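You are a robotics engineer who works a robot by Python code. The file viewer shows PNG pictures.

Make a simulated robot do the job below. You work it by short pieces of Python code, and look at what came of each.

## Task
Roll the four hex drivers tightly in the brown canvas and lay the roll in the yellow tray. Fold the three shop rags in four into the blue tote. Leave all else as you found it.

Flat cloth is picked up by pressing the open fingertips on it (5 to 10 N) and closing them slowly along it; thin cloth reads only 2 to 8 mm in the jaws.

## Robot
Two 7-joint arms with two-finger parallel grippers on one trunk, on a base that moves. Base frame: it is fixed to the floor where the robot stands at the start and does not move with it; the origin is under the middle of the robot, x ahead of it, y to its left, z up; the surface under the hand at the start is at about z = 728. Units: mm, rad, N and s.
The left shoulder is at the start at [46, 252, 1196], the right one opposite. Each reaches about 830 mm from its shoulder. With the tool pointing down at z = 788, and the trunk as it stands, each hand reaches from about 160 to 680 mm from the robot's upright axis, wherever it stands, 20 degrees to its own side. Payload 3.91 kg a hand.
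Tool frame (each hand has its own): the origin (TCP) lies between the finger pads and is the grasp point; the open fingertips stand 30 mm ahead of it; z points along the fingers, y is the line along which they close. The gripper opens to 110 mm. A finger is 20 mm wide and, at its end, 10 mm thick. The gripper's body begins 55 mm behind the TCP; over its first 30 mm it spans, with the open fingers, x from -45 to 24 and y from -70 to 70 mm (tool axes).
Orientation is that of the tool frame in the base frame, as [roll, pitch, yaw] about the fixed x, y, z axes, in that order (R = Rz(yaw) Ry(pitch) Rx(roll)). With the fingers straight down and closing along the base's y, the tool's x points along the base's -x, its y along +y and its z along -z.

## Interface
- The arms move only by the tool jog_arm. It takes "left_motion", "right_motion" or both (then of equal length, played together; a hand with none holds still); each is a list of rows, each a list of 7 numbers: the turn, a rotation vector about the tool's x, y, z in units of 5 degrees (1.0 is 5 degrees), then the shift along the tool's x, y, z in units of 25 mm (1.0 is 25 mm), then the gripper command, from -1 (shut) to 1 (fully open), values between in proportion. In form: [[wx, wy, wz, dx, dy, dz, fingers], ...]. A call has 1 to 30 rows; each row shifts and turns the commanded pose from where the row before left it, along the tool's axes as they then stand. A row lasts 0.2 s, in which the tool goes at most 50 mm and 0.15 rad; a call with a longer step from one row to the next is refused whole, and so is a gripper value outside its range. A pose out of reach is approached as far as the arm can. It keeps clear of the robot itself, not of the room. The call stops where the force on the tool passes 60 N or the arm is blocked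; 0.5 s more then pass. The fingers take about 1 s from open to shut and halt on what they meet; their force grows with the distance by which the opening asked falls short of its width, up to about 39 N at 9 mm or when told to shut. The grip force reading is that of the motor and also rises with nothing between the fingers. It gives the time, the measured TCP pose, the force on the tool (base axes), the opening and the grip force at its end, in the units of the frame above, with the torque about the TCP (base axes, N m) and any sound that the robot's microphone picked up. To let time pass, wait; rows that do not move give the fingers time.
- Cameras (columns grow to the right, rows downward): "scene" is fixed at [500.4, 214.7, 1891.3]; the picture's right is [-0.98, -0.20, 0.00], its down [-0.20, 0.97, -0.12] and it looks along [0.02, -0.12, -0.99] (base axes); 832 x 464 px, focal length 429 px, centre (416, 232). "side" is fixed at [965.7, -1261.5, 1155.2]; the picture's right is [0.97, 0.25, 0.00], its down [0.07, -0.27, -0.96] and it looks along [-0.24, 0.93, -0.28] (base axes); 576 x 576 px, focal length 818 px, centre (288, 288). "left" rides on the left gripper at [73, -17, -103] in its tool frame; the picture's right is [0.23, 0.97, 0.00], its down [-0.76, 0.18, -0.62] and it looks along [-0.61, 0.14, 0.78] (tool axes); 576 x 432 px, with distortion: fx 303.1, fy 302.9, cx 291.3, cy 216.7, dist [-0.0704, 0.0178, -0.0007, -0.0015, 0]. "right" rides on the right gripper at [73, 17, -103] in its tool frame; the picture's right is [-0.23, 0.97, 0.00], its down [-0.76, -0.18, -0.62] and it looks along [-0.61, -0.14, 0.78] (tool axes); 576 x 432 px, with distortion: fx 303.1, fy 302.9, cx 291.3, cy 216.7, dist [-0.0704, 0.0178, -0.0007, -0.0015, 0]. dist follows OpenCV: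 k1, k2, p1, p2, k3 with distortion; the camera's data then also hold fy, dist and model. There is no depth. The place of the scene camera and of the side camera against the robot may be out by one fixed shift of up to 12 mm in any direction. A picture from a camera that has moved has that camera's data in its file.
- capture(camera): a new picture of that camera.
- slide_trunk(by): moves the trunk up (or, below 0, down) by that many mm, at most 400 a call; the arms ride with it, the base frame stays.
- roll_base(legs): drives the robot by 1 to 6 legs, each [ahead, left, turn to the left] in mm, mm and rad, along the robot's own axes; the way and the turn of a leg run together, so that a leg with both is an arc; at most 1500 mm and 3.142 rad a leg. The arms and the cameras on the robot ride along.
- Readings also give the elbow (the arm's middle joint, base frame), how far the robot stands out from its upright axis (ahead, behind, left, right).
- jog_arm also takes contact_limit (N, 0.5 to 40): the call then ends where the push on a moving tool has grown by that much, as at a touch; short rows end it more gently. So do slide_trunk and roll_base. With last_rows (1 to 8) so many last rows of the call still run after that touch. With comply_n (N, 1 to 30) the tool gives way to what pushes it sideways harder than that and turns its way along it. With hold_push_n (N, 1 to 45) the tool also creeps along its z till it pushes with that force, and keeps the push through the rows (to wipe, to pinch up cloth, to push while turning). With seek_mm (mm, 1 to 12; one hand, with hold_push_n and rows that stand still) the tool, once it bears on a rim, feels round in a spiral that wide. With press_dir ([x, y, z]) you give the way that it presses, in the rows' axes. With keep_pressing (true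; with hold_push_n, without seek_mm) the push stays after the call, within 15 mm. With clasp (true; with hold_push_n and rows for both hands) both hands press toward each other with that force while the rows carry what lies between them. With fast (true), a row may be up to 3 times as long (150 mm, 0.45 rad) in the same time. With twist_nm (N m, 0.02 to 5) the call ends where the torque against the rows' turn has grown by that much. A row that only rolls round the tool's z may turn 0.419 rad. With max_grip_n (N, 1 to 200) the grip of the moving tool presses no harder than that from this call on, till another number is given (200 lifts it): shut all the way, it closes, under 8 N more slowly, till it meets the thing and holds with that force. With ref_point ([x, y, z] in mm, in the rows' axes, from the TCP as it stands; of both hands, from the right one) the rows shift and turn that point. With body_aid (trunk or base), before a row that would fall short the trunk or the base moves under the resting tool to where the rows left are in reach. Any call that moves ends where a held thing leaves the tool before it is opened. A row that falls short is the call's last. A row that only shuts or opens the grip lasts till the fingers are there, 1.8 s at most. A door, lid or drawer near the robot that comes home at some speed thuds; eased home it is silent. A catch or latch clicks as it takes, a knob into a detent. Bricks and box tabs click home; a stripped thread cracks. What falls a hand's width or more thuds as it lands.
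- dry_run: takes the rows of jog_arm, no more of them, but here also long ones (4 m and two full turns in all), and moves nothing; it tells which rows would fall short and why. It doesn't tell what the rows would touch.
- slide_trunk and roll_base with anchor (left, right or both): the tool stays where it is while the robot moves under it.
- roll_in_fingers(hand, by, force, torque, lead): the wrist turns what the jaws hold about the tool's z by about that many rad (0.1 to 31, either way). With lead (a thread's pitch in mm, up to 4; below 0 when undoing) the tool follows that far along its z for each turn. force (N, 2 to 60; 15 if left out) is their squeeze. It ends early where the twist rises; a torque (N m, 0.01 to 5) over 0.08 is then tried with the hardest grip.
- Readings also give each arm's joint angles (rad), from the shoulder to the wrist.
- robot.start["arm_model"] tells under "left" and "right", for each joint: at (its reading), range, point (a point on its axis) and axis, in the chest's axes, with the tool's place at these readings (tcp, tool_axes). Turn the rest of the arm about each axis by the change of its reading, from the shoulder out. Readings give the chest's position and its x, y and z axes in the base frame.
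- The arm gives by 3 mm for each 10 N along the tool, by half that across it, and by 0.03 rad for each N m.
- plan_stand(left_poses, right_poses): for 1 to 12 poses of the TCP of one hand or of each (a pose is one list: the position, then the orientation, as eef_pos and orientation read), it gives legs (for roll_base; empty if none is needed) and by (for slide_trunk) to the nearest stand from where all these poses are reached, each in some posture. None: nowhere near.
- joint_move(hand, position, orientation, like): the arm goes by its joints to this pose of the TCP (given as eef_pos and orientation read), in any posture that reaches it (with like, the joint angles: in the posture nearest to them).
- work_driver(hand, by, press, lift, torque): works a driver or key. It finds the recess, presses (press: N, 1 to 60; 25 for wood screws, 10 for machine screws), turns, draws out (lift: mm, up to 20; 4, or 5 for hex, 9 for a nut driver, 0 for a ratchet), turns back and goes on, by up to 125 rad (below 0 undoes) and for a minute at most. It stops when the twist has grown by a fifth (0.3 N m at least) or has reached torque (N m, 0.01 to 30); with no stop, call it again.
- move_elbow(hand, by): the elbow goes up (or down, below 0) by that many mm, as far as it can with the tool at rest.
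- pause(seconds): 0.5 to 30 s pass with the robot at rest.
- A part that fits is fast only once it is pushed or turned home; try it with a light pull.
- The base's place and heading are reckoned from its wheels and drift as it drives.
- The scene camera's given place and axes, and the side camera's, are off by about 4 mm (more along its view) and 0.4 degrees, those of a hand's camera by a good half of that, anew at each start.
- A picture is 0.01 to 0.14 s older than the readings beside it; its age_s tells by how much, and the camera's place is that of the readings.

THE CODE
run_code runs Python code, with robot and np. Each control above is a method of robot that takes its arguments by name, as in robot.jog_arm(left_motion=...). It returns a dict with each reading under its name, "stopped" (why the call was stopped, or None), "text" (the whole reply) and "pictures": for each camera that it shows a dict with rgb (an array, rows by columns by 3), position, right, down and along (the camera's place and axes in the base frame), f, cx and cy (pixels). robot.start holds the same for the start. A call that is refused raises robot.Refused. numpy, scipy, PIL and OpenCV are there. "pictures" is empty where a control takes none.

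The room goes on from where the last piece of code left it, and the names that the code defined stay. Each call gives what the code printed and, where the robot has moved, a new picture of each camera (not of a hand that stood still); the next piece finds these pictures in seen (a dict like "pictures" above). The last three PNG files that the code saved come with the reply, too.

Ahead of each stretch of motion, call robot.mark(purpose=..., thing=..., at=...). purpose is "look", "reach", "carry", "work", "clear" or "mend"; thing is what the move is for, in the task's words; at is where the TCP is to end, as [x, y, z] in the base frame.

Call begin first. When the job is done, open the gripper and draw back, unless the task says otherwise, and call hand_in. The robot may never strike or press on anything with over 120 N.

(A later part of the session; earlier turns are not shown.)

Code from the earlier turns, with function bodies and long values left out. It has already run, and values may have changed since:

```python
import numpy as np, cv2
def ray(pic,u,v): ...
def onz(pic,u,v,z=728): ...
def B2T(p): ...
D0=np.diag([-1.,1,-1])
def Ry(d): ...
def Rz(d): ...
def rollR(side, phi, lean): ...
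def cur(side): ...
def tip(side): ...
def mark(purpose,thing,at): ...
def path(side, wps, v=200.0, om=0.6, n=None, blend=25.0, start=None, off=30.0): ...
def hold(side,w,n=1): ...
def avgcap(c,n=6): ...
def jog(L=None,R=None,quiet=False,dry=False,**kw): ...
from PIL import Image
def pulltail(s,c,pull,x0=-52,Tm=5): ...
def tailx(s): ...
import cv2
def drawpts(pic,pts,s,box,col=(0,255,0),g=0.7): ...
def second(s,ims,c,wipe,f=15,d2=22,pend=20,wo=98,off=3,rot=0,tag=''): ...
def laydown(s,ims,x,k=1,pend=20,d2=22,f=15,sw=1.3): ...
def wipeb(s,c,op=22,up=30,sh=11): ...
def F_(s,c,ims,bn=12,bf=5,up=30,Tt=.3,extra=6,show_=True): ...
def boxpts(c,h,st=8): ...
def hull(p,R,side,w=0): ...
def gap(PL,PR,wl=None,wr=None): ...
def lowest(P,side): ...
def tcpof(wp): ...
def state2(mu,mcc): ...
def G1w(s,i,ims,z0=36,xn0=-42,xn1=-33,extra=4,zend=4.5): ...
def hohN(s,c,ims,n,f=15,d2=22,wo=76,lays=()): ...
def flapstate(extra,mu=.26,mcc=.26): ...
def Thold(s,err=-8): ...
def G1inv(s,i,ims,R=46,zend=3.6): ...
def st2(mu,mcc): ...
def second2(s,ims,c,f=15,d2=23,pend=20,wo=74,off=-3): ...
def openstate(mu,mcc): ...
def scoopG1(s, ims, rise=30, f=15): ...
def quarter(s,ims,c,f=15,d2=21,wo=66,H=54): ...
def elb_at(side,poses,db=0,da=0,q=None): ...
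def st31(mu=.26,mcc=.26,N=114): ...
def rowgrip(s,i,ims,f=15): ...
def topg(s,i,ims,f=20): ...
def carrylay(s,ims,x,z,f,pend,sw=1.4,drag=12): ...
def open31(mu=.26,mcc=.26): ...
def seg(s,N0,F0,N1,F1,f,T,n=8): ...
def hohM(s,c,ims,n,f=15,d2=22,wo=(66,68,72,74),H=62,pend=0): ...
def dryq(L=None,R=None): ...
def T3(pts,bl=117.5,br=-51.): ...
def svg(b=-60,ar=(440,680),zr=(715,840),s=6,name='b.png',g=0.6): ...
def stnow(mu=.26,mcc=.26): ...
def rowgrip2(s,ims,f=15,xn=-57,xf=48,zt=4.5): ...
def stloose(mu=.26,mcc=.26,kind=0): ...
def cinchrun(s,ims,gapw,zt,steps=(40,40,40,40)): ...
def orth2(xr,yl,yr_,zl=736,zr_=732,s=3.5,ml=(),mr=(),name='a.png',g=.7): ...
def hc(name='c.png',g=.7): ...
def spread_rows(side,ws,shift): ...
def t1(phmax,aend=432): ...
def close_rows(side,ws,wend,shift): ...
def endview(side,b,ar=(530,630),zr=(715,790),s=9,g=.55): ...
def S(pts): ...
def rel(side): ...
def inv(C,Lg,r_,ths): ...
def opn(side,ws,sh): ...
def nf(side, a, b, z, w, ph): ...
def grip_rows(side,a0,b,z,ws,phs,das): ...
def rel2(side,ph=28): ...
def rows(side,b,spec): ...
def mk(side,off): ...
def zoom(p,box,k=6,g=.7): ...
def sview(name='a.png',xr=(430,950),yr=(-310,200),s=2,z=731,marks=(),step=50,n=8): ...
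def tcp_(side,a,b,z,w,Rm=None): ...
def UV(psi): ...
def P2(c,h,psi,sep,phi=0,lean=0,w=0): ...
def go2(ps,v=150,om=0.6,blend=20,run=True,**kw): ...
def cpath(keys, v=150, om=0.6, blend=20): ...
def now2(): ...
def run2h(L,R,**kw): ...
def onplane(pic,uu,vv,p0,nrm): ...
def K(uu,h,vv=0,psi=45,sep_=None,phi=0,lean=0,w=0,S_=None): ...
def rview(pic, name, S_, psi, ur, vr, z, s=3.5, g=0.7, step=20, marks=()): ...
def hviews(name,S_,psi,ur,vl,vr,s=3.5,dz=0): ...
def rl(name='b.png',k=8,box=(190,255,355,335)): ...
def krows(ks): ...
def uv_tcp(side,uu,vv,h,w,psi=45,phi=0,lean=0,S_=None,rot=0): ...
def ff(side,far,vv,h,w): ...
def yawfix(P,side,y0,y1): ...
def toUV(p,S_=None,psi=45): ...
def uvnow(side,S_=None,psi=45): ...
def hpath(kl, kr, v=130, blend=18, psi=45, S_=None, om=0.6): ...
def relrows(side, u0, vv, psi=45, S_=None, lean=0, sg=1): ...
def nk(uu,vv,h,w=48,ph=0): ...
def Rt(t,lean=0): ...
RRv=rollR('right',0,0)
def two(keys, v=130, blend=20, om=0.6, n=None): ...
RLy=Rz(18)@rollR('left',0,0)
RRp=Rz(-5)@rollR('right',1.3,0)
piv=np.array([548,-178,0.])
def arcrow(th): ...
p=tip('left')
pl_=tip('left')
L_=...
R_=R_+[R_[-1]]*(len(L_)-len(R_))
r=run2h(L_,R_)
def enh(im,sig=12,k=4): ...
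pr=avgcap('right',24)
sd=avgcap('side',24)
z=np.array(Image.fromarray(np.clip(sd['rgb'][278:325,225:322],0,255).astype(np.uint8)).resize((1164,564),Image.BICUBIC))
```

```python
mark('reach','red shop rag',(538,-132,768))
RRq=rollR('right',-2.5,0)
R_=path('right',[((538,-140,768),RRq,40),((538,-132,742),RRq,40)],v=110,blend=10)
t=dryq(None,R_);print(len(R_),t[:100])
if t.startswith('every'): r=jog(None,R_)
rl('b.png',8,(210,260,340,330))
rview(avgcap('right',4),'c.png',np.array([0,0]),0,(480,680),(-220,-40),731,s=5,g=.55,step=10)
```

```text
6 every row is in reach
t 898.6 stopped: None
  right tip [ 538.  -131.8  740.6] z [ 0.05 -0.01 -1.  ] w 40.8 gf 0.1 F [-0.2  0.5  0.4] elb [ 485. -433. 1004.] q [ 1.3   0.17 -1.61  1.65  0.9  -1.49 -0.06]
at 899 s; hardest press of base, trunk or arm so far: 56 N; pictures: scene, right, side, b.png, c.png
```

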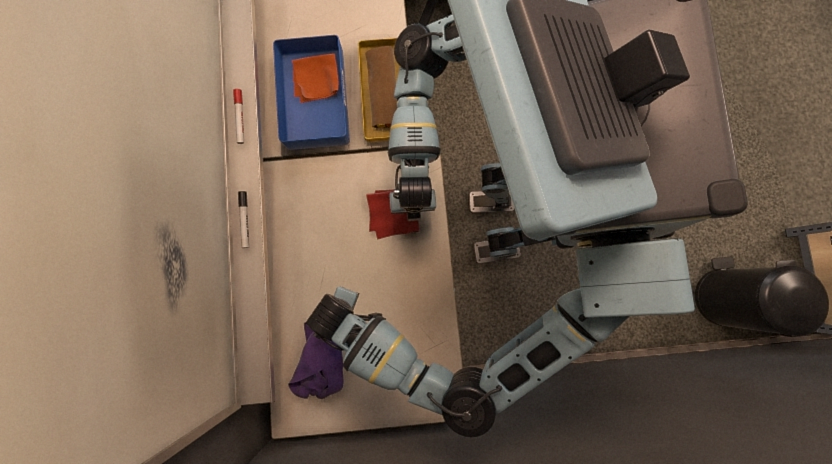

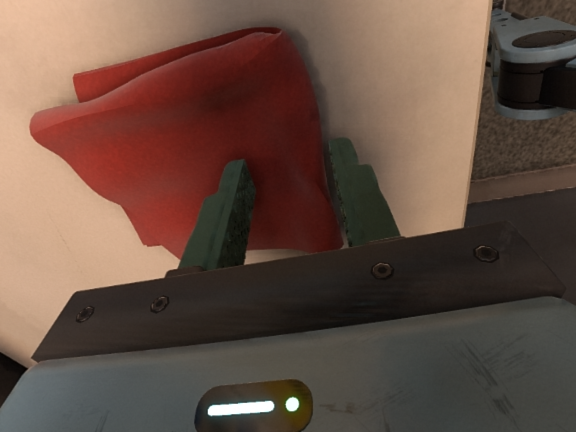

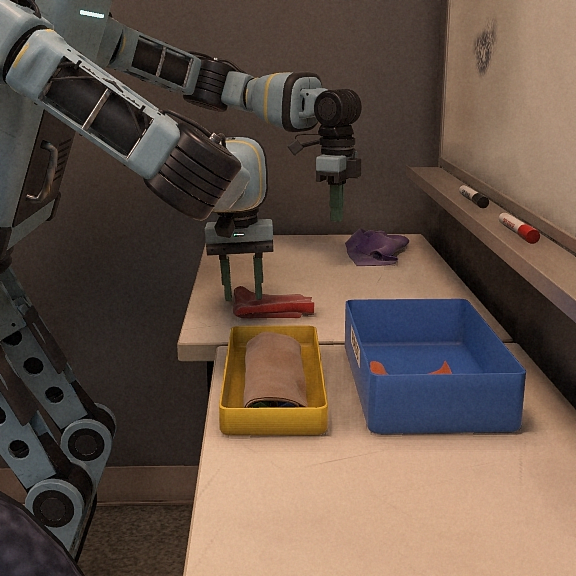

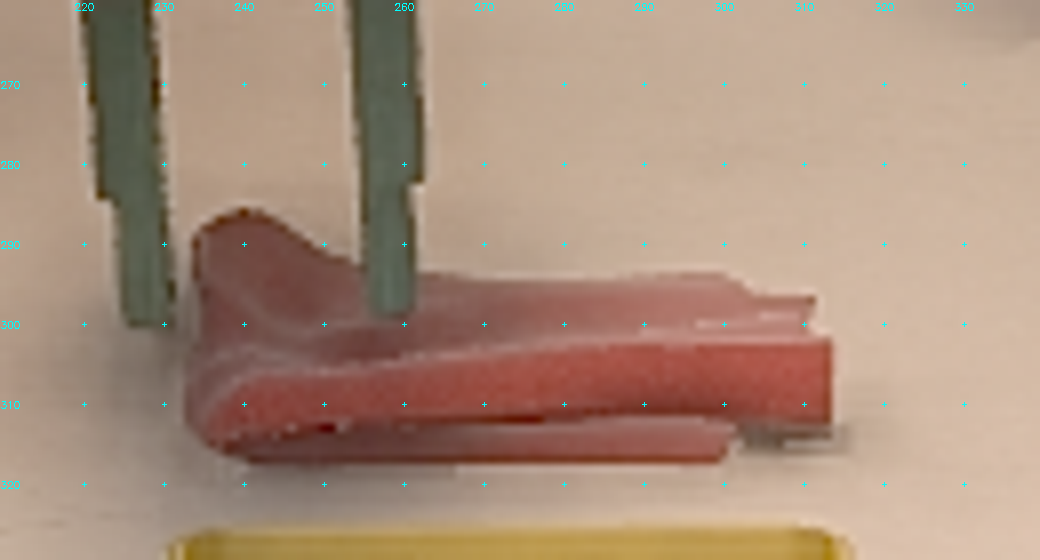

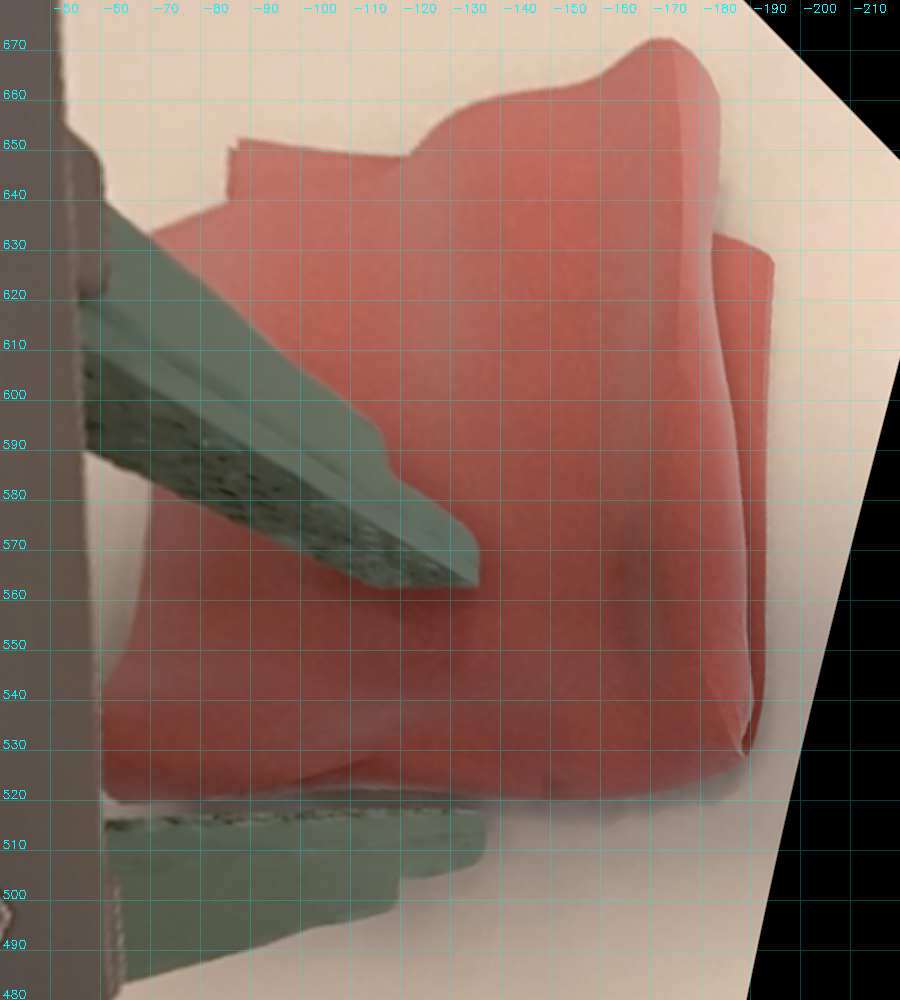

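```python
p,Rm=cur('right');p=p+np.array([0,0,-7.])
ws=[40,40,40,40,36,32,28,24,20,16,12,0,0]
r=jog(None,[(p,Rm,w) for w in ws],hold_push_n=6,max_grip_n=200)
rl('b.png',8,(210,260,340,330))
Image.fromarray(zoom(avgcap('right',6),(20,0,420,280),3,.5)).save('a.png')
```

```text
t 903.4 stopped: None
  right tip [ 539.3 -130.9  732.8] z [ 0.05 -0.01 -1.  ] w 3.1 gf 38.7 F [1.2 1.1 6.6] elb [ 483. -431. 1001.] q [ 1.29  0.17 -1.61  1.62  0.89 -1.48 -0.07]
at 903 s; hardest press of base, trunk or arm so far: 56 N; pictures: scene, right, side, b.png, a.png
```

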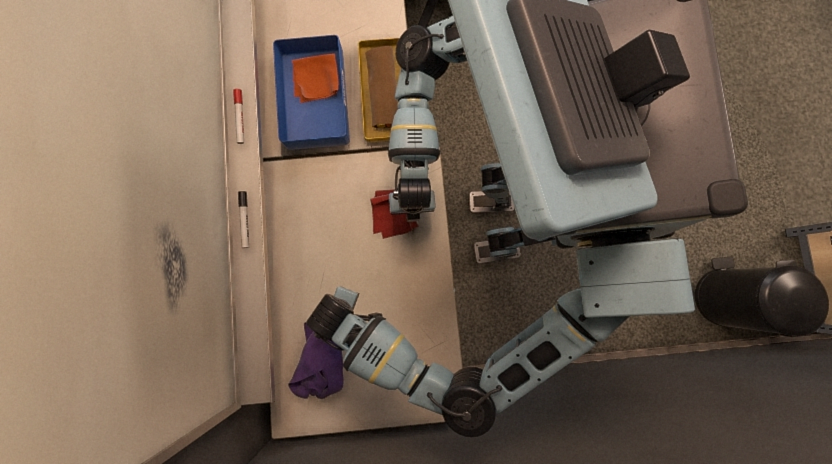

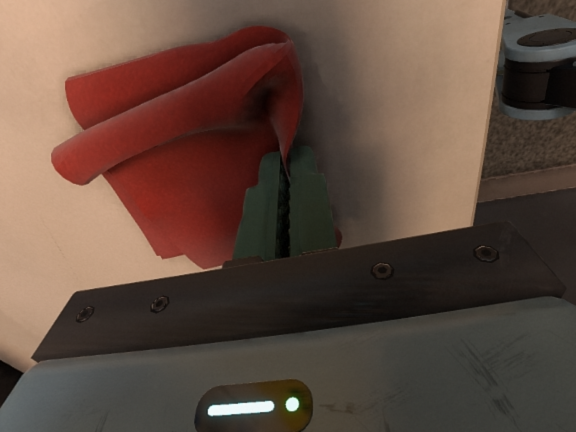

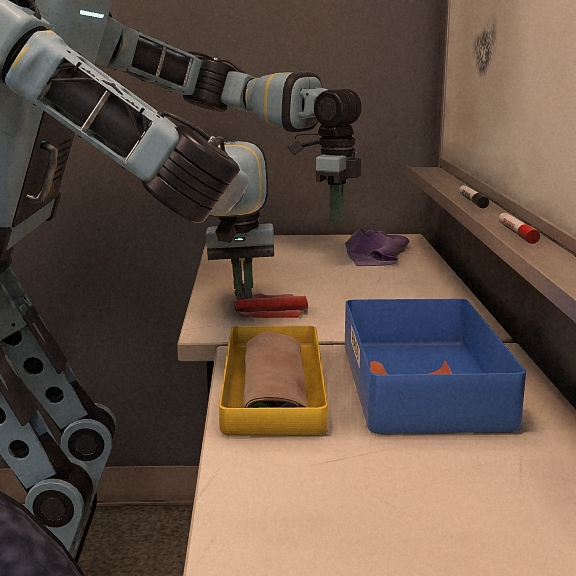

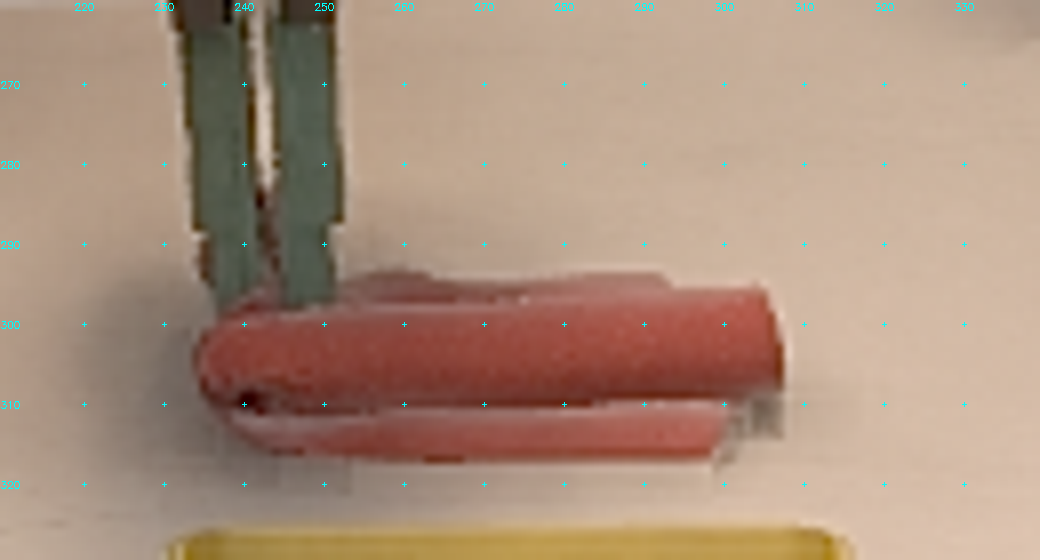

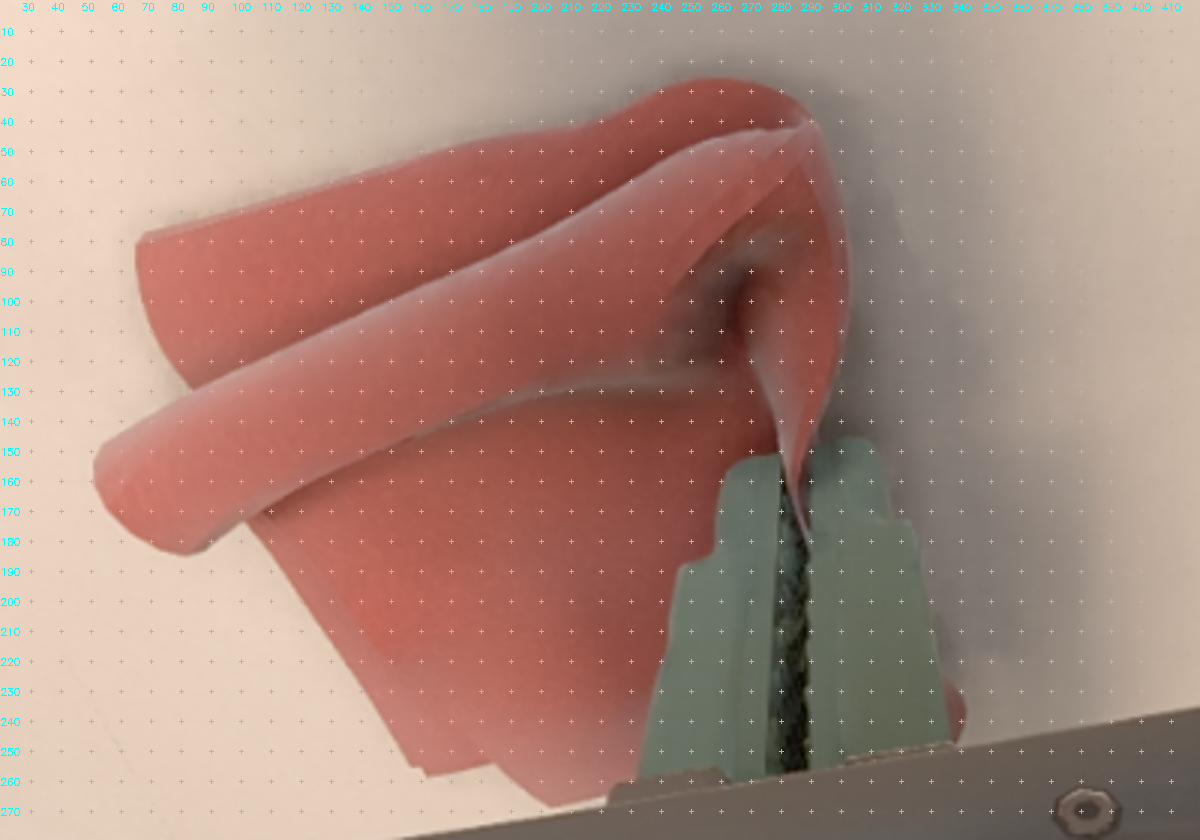

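```python
mark('carry','red shop rag',(700,-230,950))
R_=hold('right',0,1)+path('right',[((552,-131,780),RRv,0),((590,-135,850),RRv,0),((640,-170,900),Rz(50)@D0,0),((700,-230,920),D0,0)],v=130,om=0.6,blend=25)
t=dryq(None,R_);print(len(R_),t[:100])
if t.startswith('every'): r=jog(None,R_)
rl('b.png',6,(260,170,430,320))
Image.fromarray(zoom(avgcap('right',6),(120,0,460,280),3,.5)).save('a.png')
```

```text
21 every row is in reach
t 908.0 stopped: None
  right tip [ 699.7 -231.5  916.7] z [ 0. -0. -1.] w 3.1 gf 38.8 F [-0.2  0.5  0. ] elb [ 518. -474. 1076.] q [ 1.5   0.29 -1.13  1.45  1.12 -1.81  1.02]
at 908 s; hardest press of base, trunk or arm so far: 56 N; pictures: scene, right, side, b.png, a.png
```

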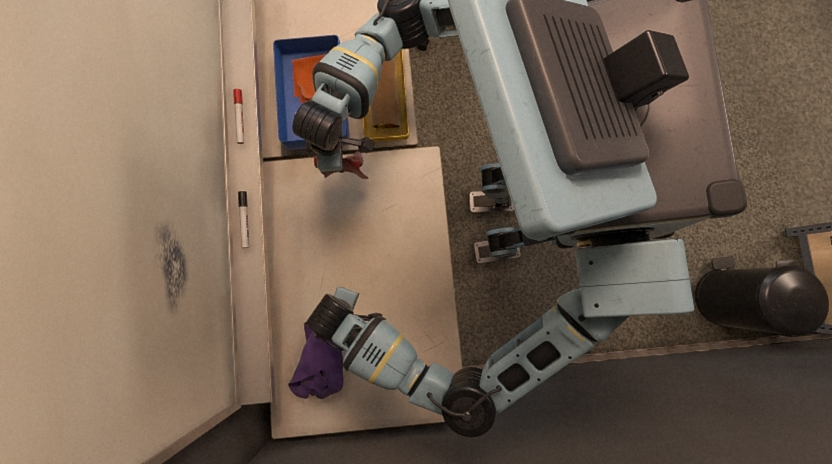

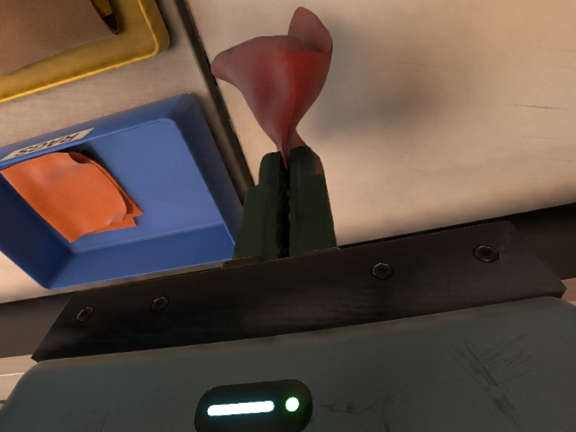

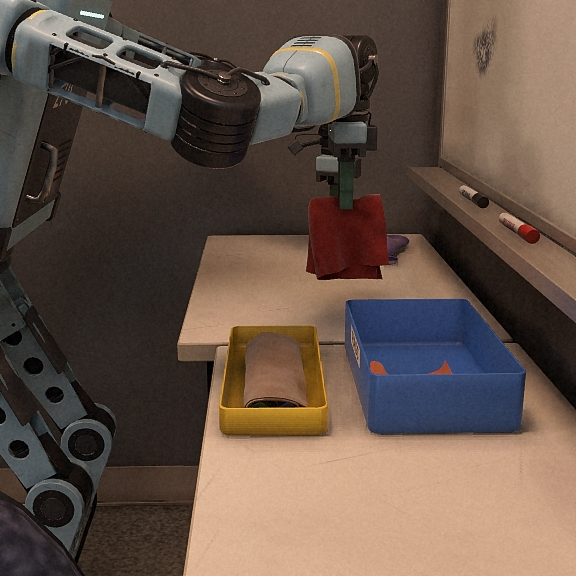

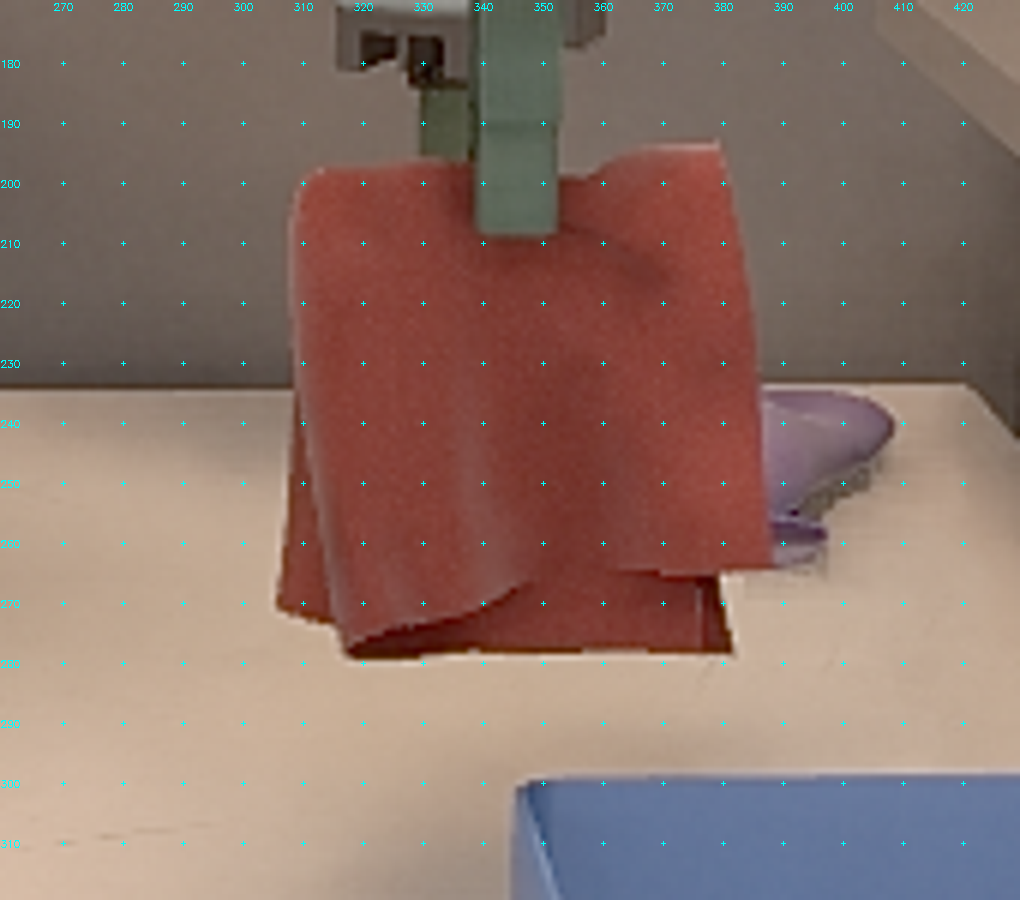

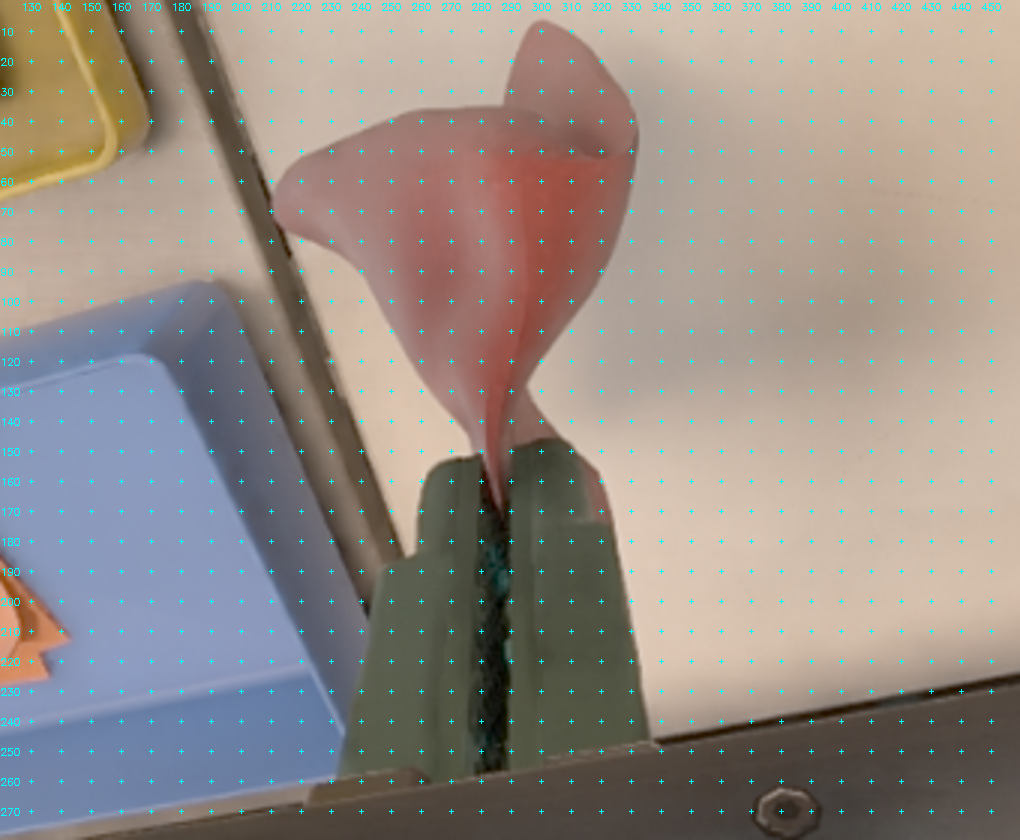

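```python
mark('carry','red shop rag',(785,-473,779))
ks=[(770,-320,935,8),(785,-385,925,20),(785,-392,880,27),(785,-378,852,28)]
R_=path('right',[((a,b,z),Rt(t),0) for a,b,z,t in ks],v=130,blend=15)
t=dryq(None,R_);print(len(R_),t[:100])
if t.startswith('every'): r=jog(None,R_)
rl('b.png',5,(330,200,540,390))
Image.fromarray(zoom(avgcap('right',6),(120,0,460,280),3,.5)).save('a.png')
sc=sview('c.png',xr=(680,900),yr=(-650,-310),s=3)
```

```text
12 every row is in reach
t 911.2 stopped: None
  right tip [ 784.3 -377.3  851.2] z [-0.    0.47 -0.88] w 3.1 gf 39.3 F [-0.3  0.4  0.2] elb [ 482. -543. 1052.] q [ 1.36  0.49 -0.85  0.97  1.4  -1.48  0.27]
at 912 s; hardest press of base, trunk or arm so far: 56 N; pictures: scene, right, side, b.png, a.png, c.png
```

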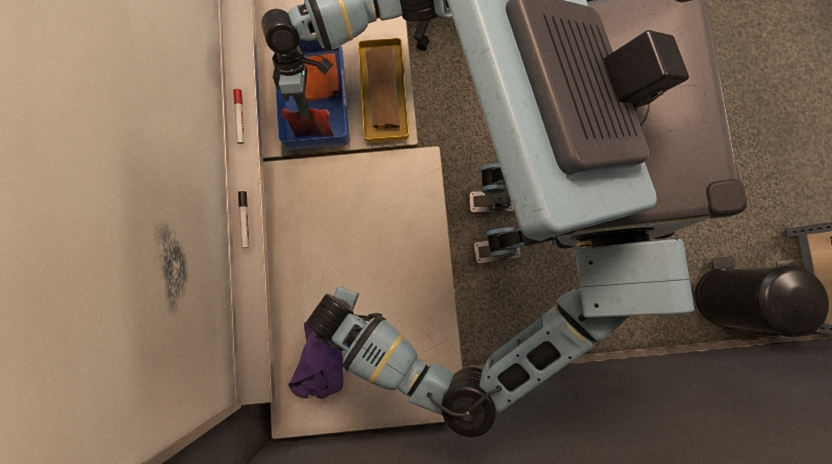

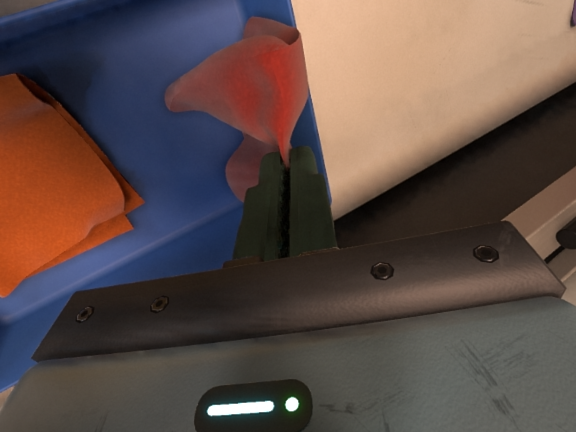

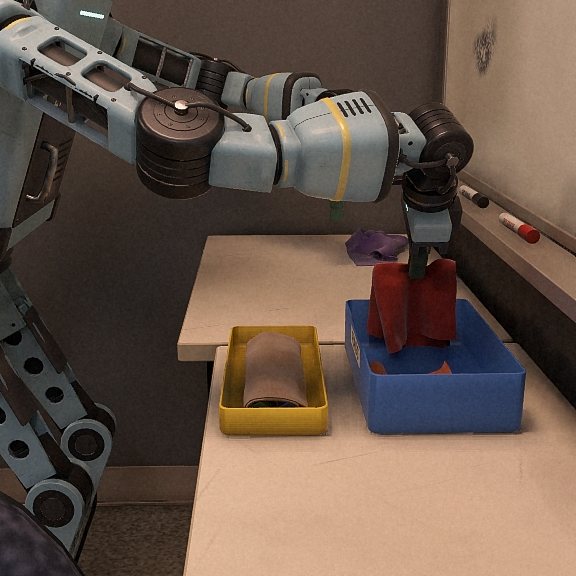

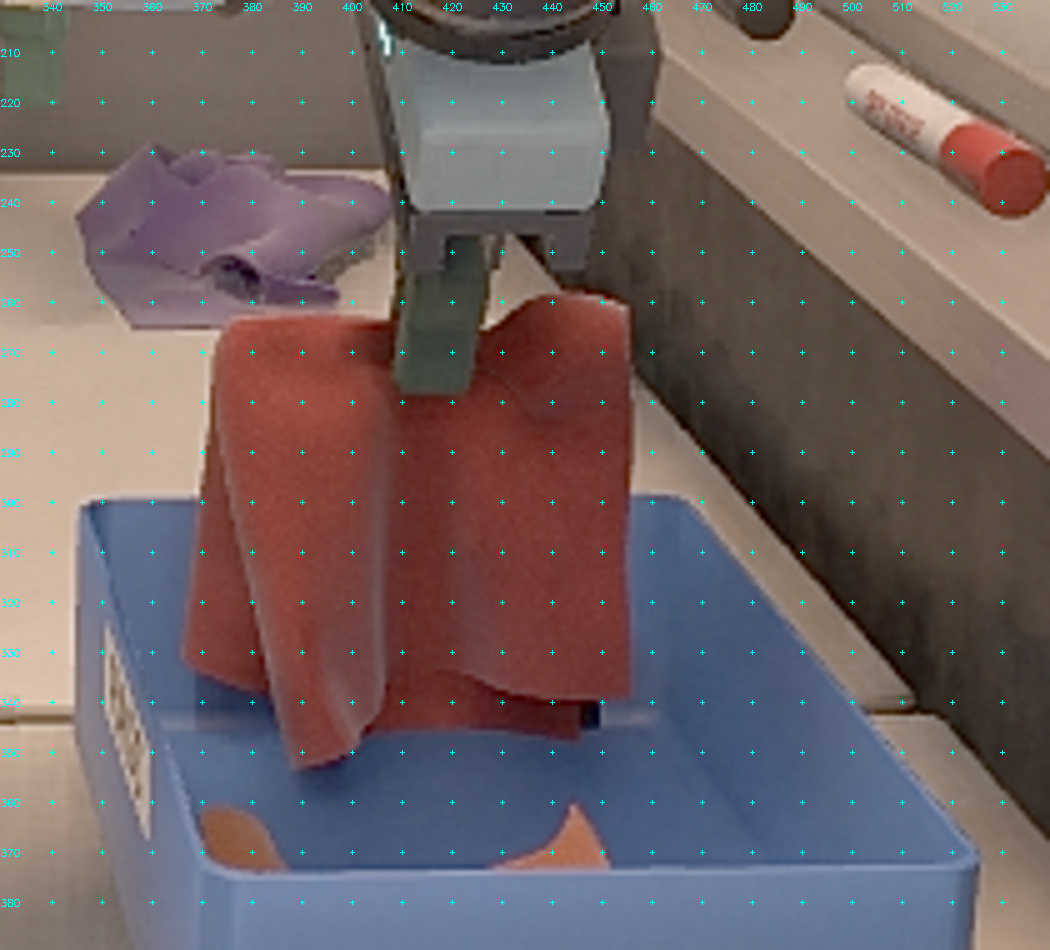

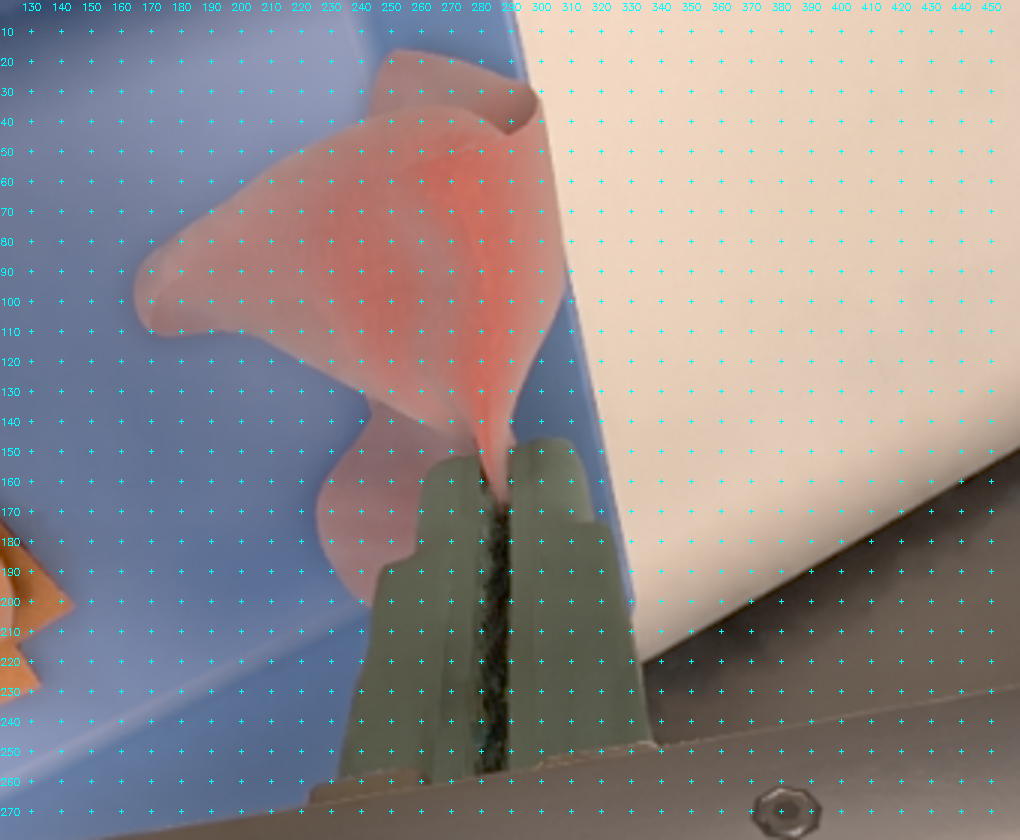

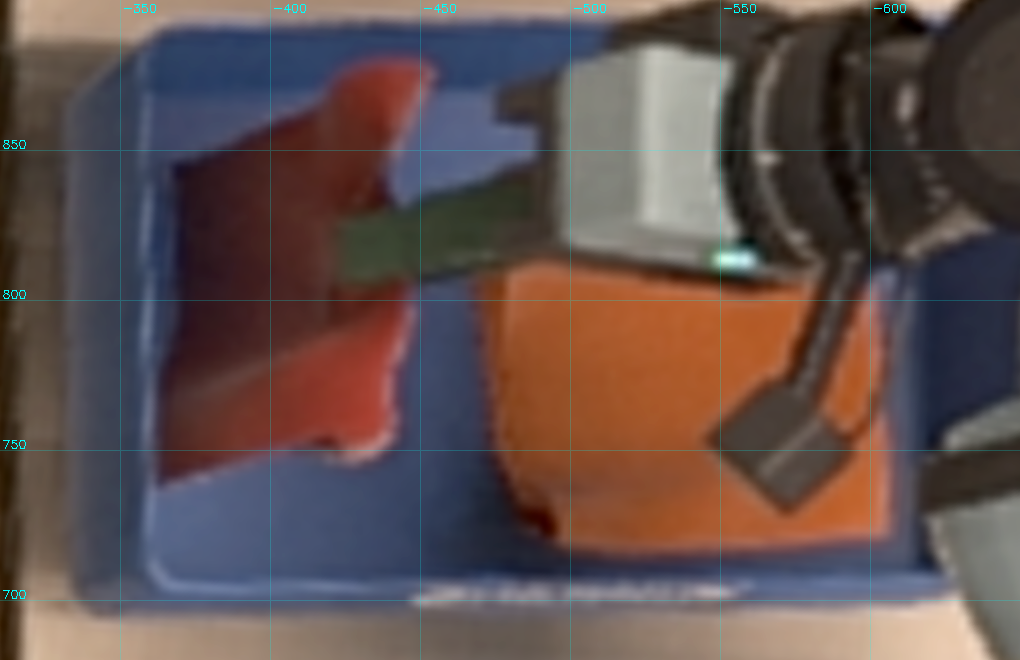

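```python
mark('carry','red shop rag',(818,-403,890))
R_=path('right',[((787,-398,882),Rz(15)@Rt(15),0),((800,-403,885),Ry(-8)@Rz(55)@D0,0),((826,-403,862),rollR('right',-20,0),0)],v=110,om=0.6,blend=15)
t=dryq(None,R_);print(len(R_),t[:200])
if t.startswith('every'): r=jog(None,R_)
rl('b.png',5,(330,200,540,390))
Image.fromarray(zoom(avgcap('right',6),(120,0,460,280),3,.5)).save('a.png')
```

```text
16 every row is in reach
t 915.8 stopped: None
  right tip [ 825.8 -403.3  862.3] z [ 0.34  0.   -0.94] w 2.9 gf 39.3 F [-0.   0.3  0.6] elb [ 486. -563. 1083.] q [ 1.49  0.58 -1.22  1.27  0.99 -1.28 -0.9 ]
at 916 s; hardest press of base, trunk or arm so far: 56 N; pictures: scene, right, side, b.png, a.png
```

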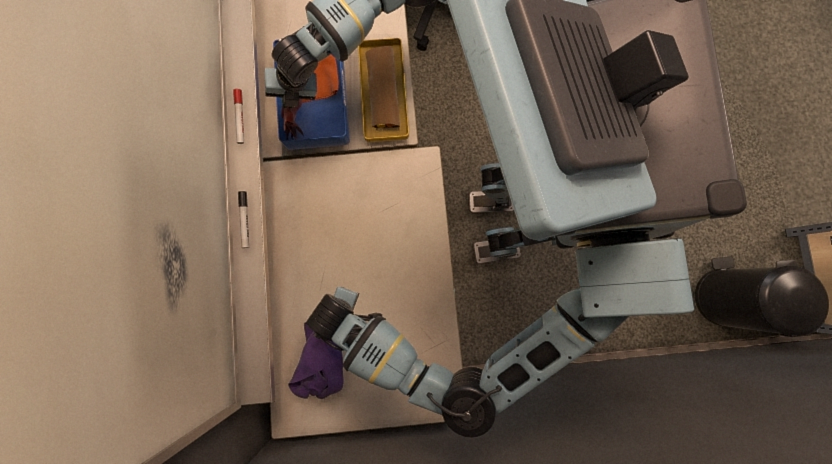

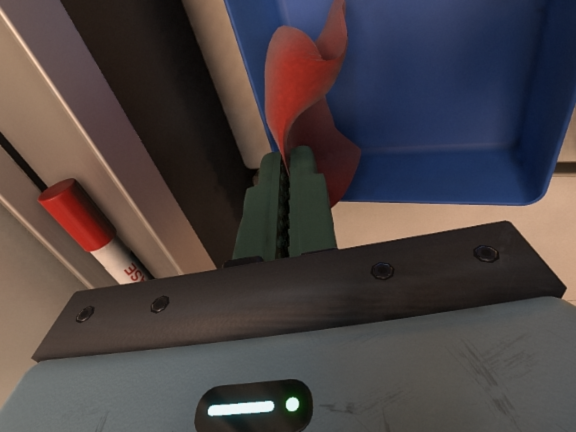

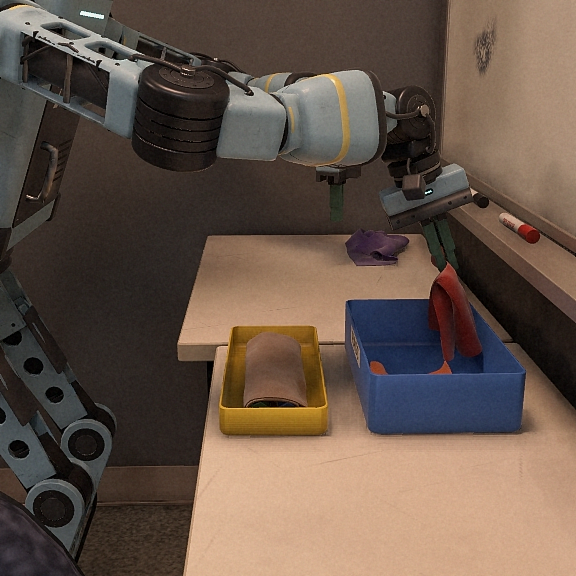

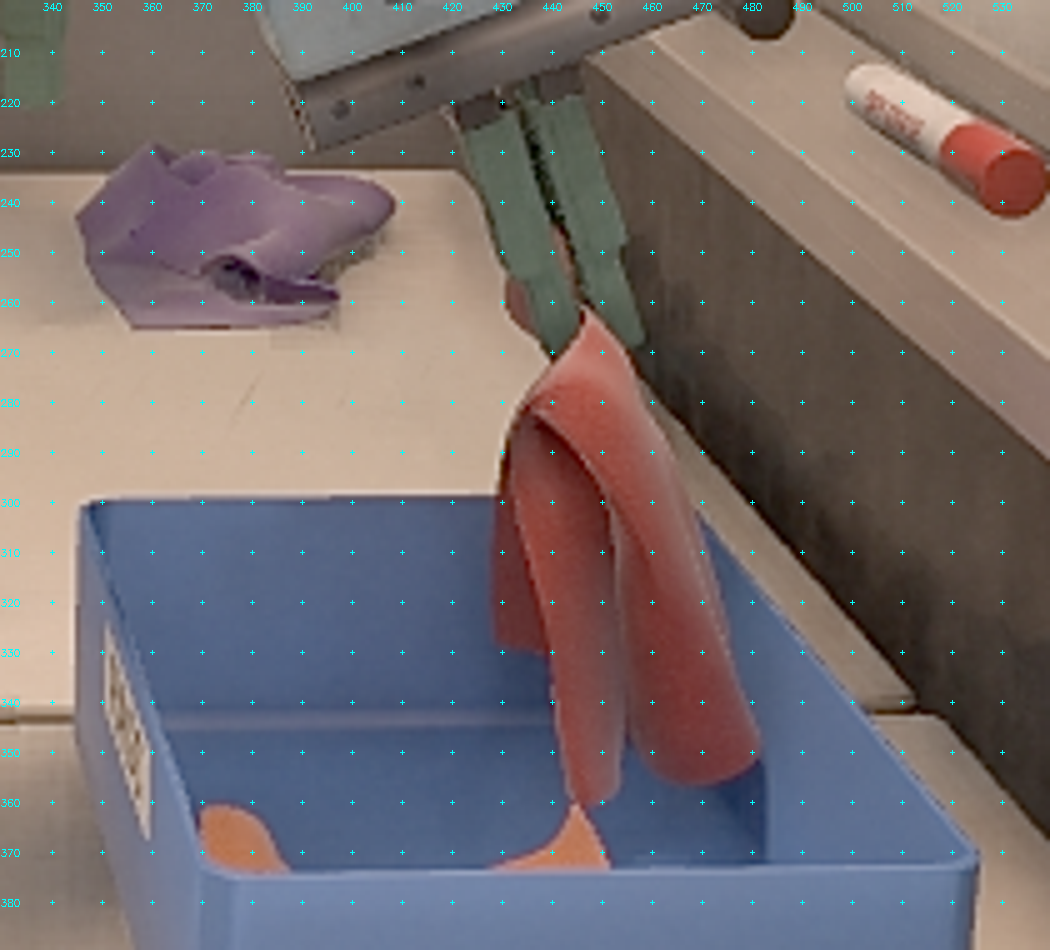

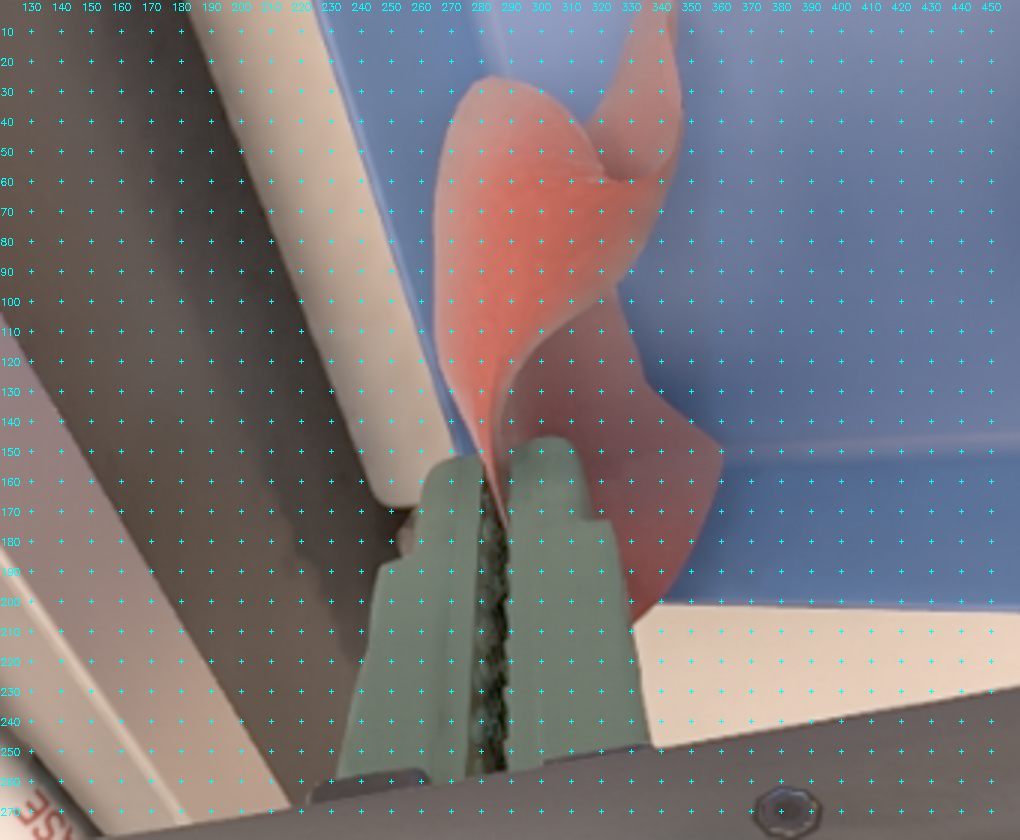

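```python
pr=avgcap('right',4)
for px in ((575,60),(562,150),(545,195),(450,203),(380,201)): print('rim',px,onz(pr,*px,800).round())
for px in ((520,100),(512,148),(420,150)): print('floor',px,onz(pr,*px,730).round())
Image.fromarray(zoom(pr,(330,0,576,240),4,.6)).save('a.png')
```

```text
rim (575, 60) [ 699. -419.  800.]
rim (562, 150) [ 692. -372.  800.]
rim (545, 195) [ 693. -341.  800.]
rim (450, 203) [ 747. -333.  800.]
rim (380, 201) [ 794. -333.  800.]
floor (520, 100) [ 700. -374.  730.]
floor (512, 148) [ 699. -335.  730.]
floor (420, 150) [ 768. -336.  730.]
at 916 s; hardest press of base, trunk or arm so far: 56 N; pictures: a.png
```

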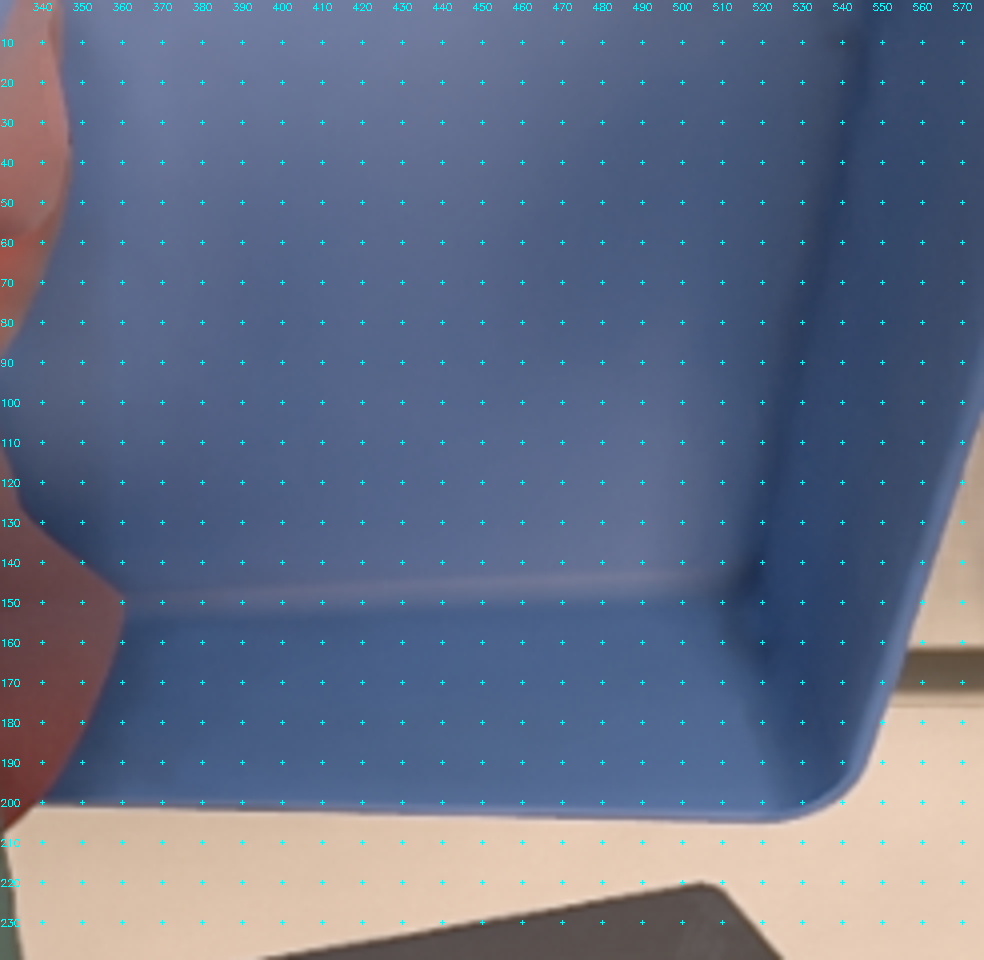

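```python
mark('carry','red shop rag',(724,-405,780))
ks=[(833,853,-18),(826,838,-20),(792,812,-22),(758,782,-18),(736,758,-11),(728,749,-8)]
R_=path('right',[((a,-405,z),rollR('right',ph,0),0) for a,z,ph in ks],v=100,blend=10)
t=dryq(None,R_);print(len(R_),t[:200])
if t.startswith('every'): r=jog(None,R_)
rl('b.png',5,(330,250,540,390))
rview(avgcap('right',4),'a.png',np.array([0,0]),0,(680,890),(-520,-320),734,s=4,g=.55,step=20)
sc=sview('c.png',xr=(680,900),yr=(-650,-310),s=3)
```

```text
10 every row is in reach
t 918.4 stopped: None
  right tip [ 727.6 -404.6  748.8] z [ 0.14 -0.   -0.99] w 2.9 gf 38.7 F [0.2 0.3 0.8] elb [ 452. -578. 1040.] q [ 1.3   0.63 -1.29  1.36  1.02 -1.27 -0.84]
at 918 s; hardest press of base, trunk or arm so far: 56 N; pictures: scene, right, side, b.png, a.png, c.png
```

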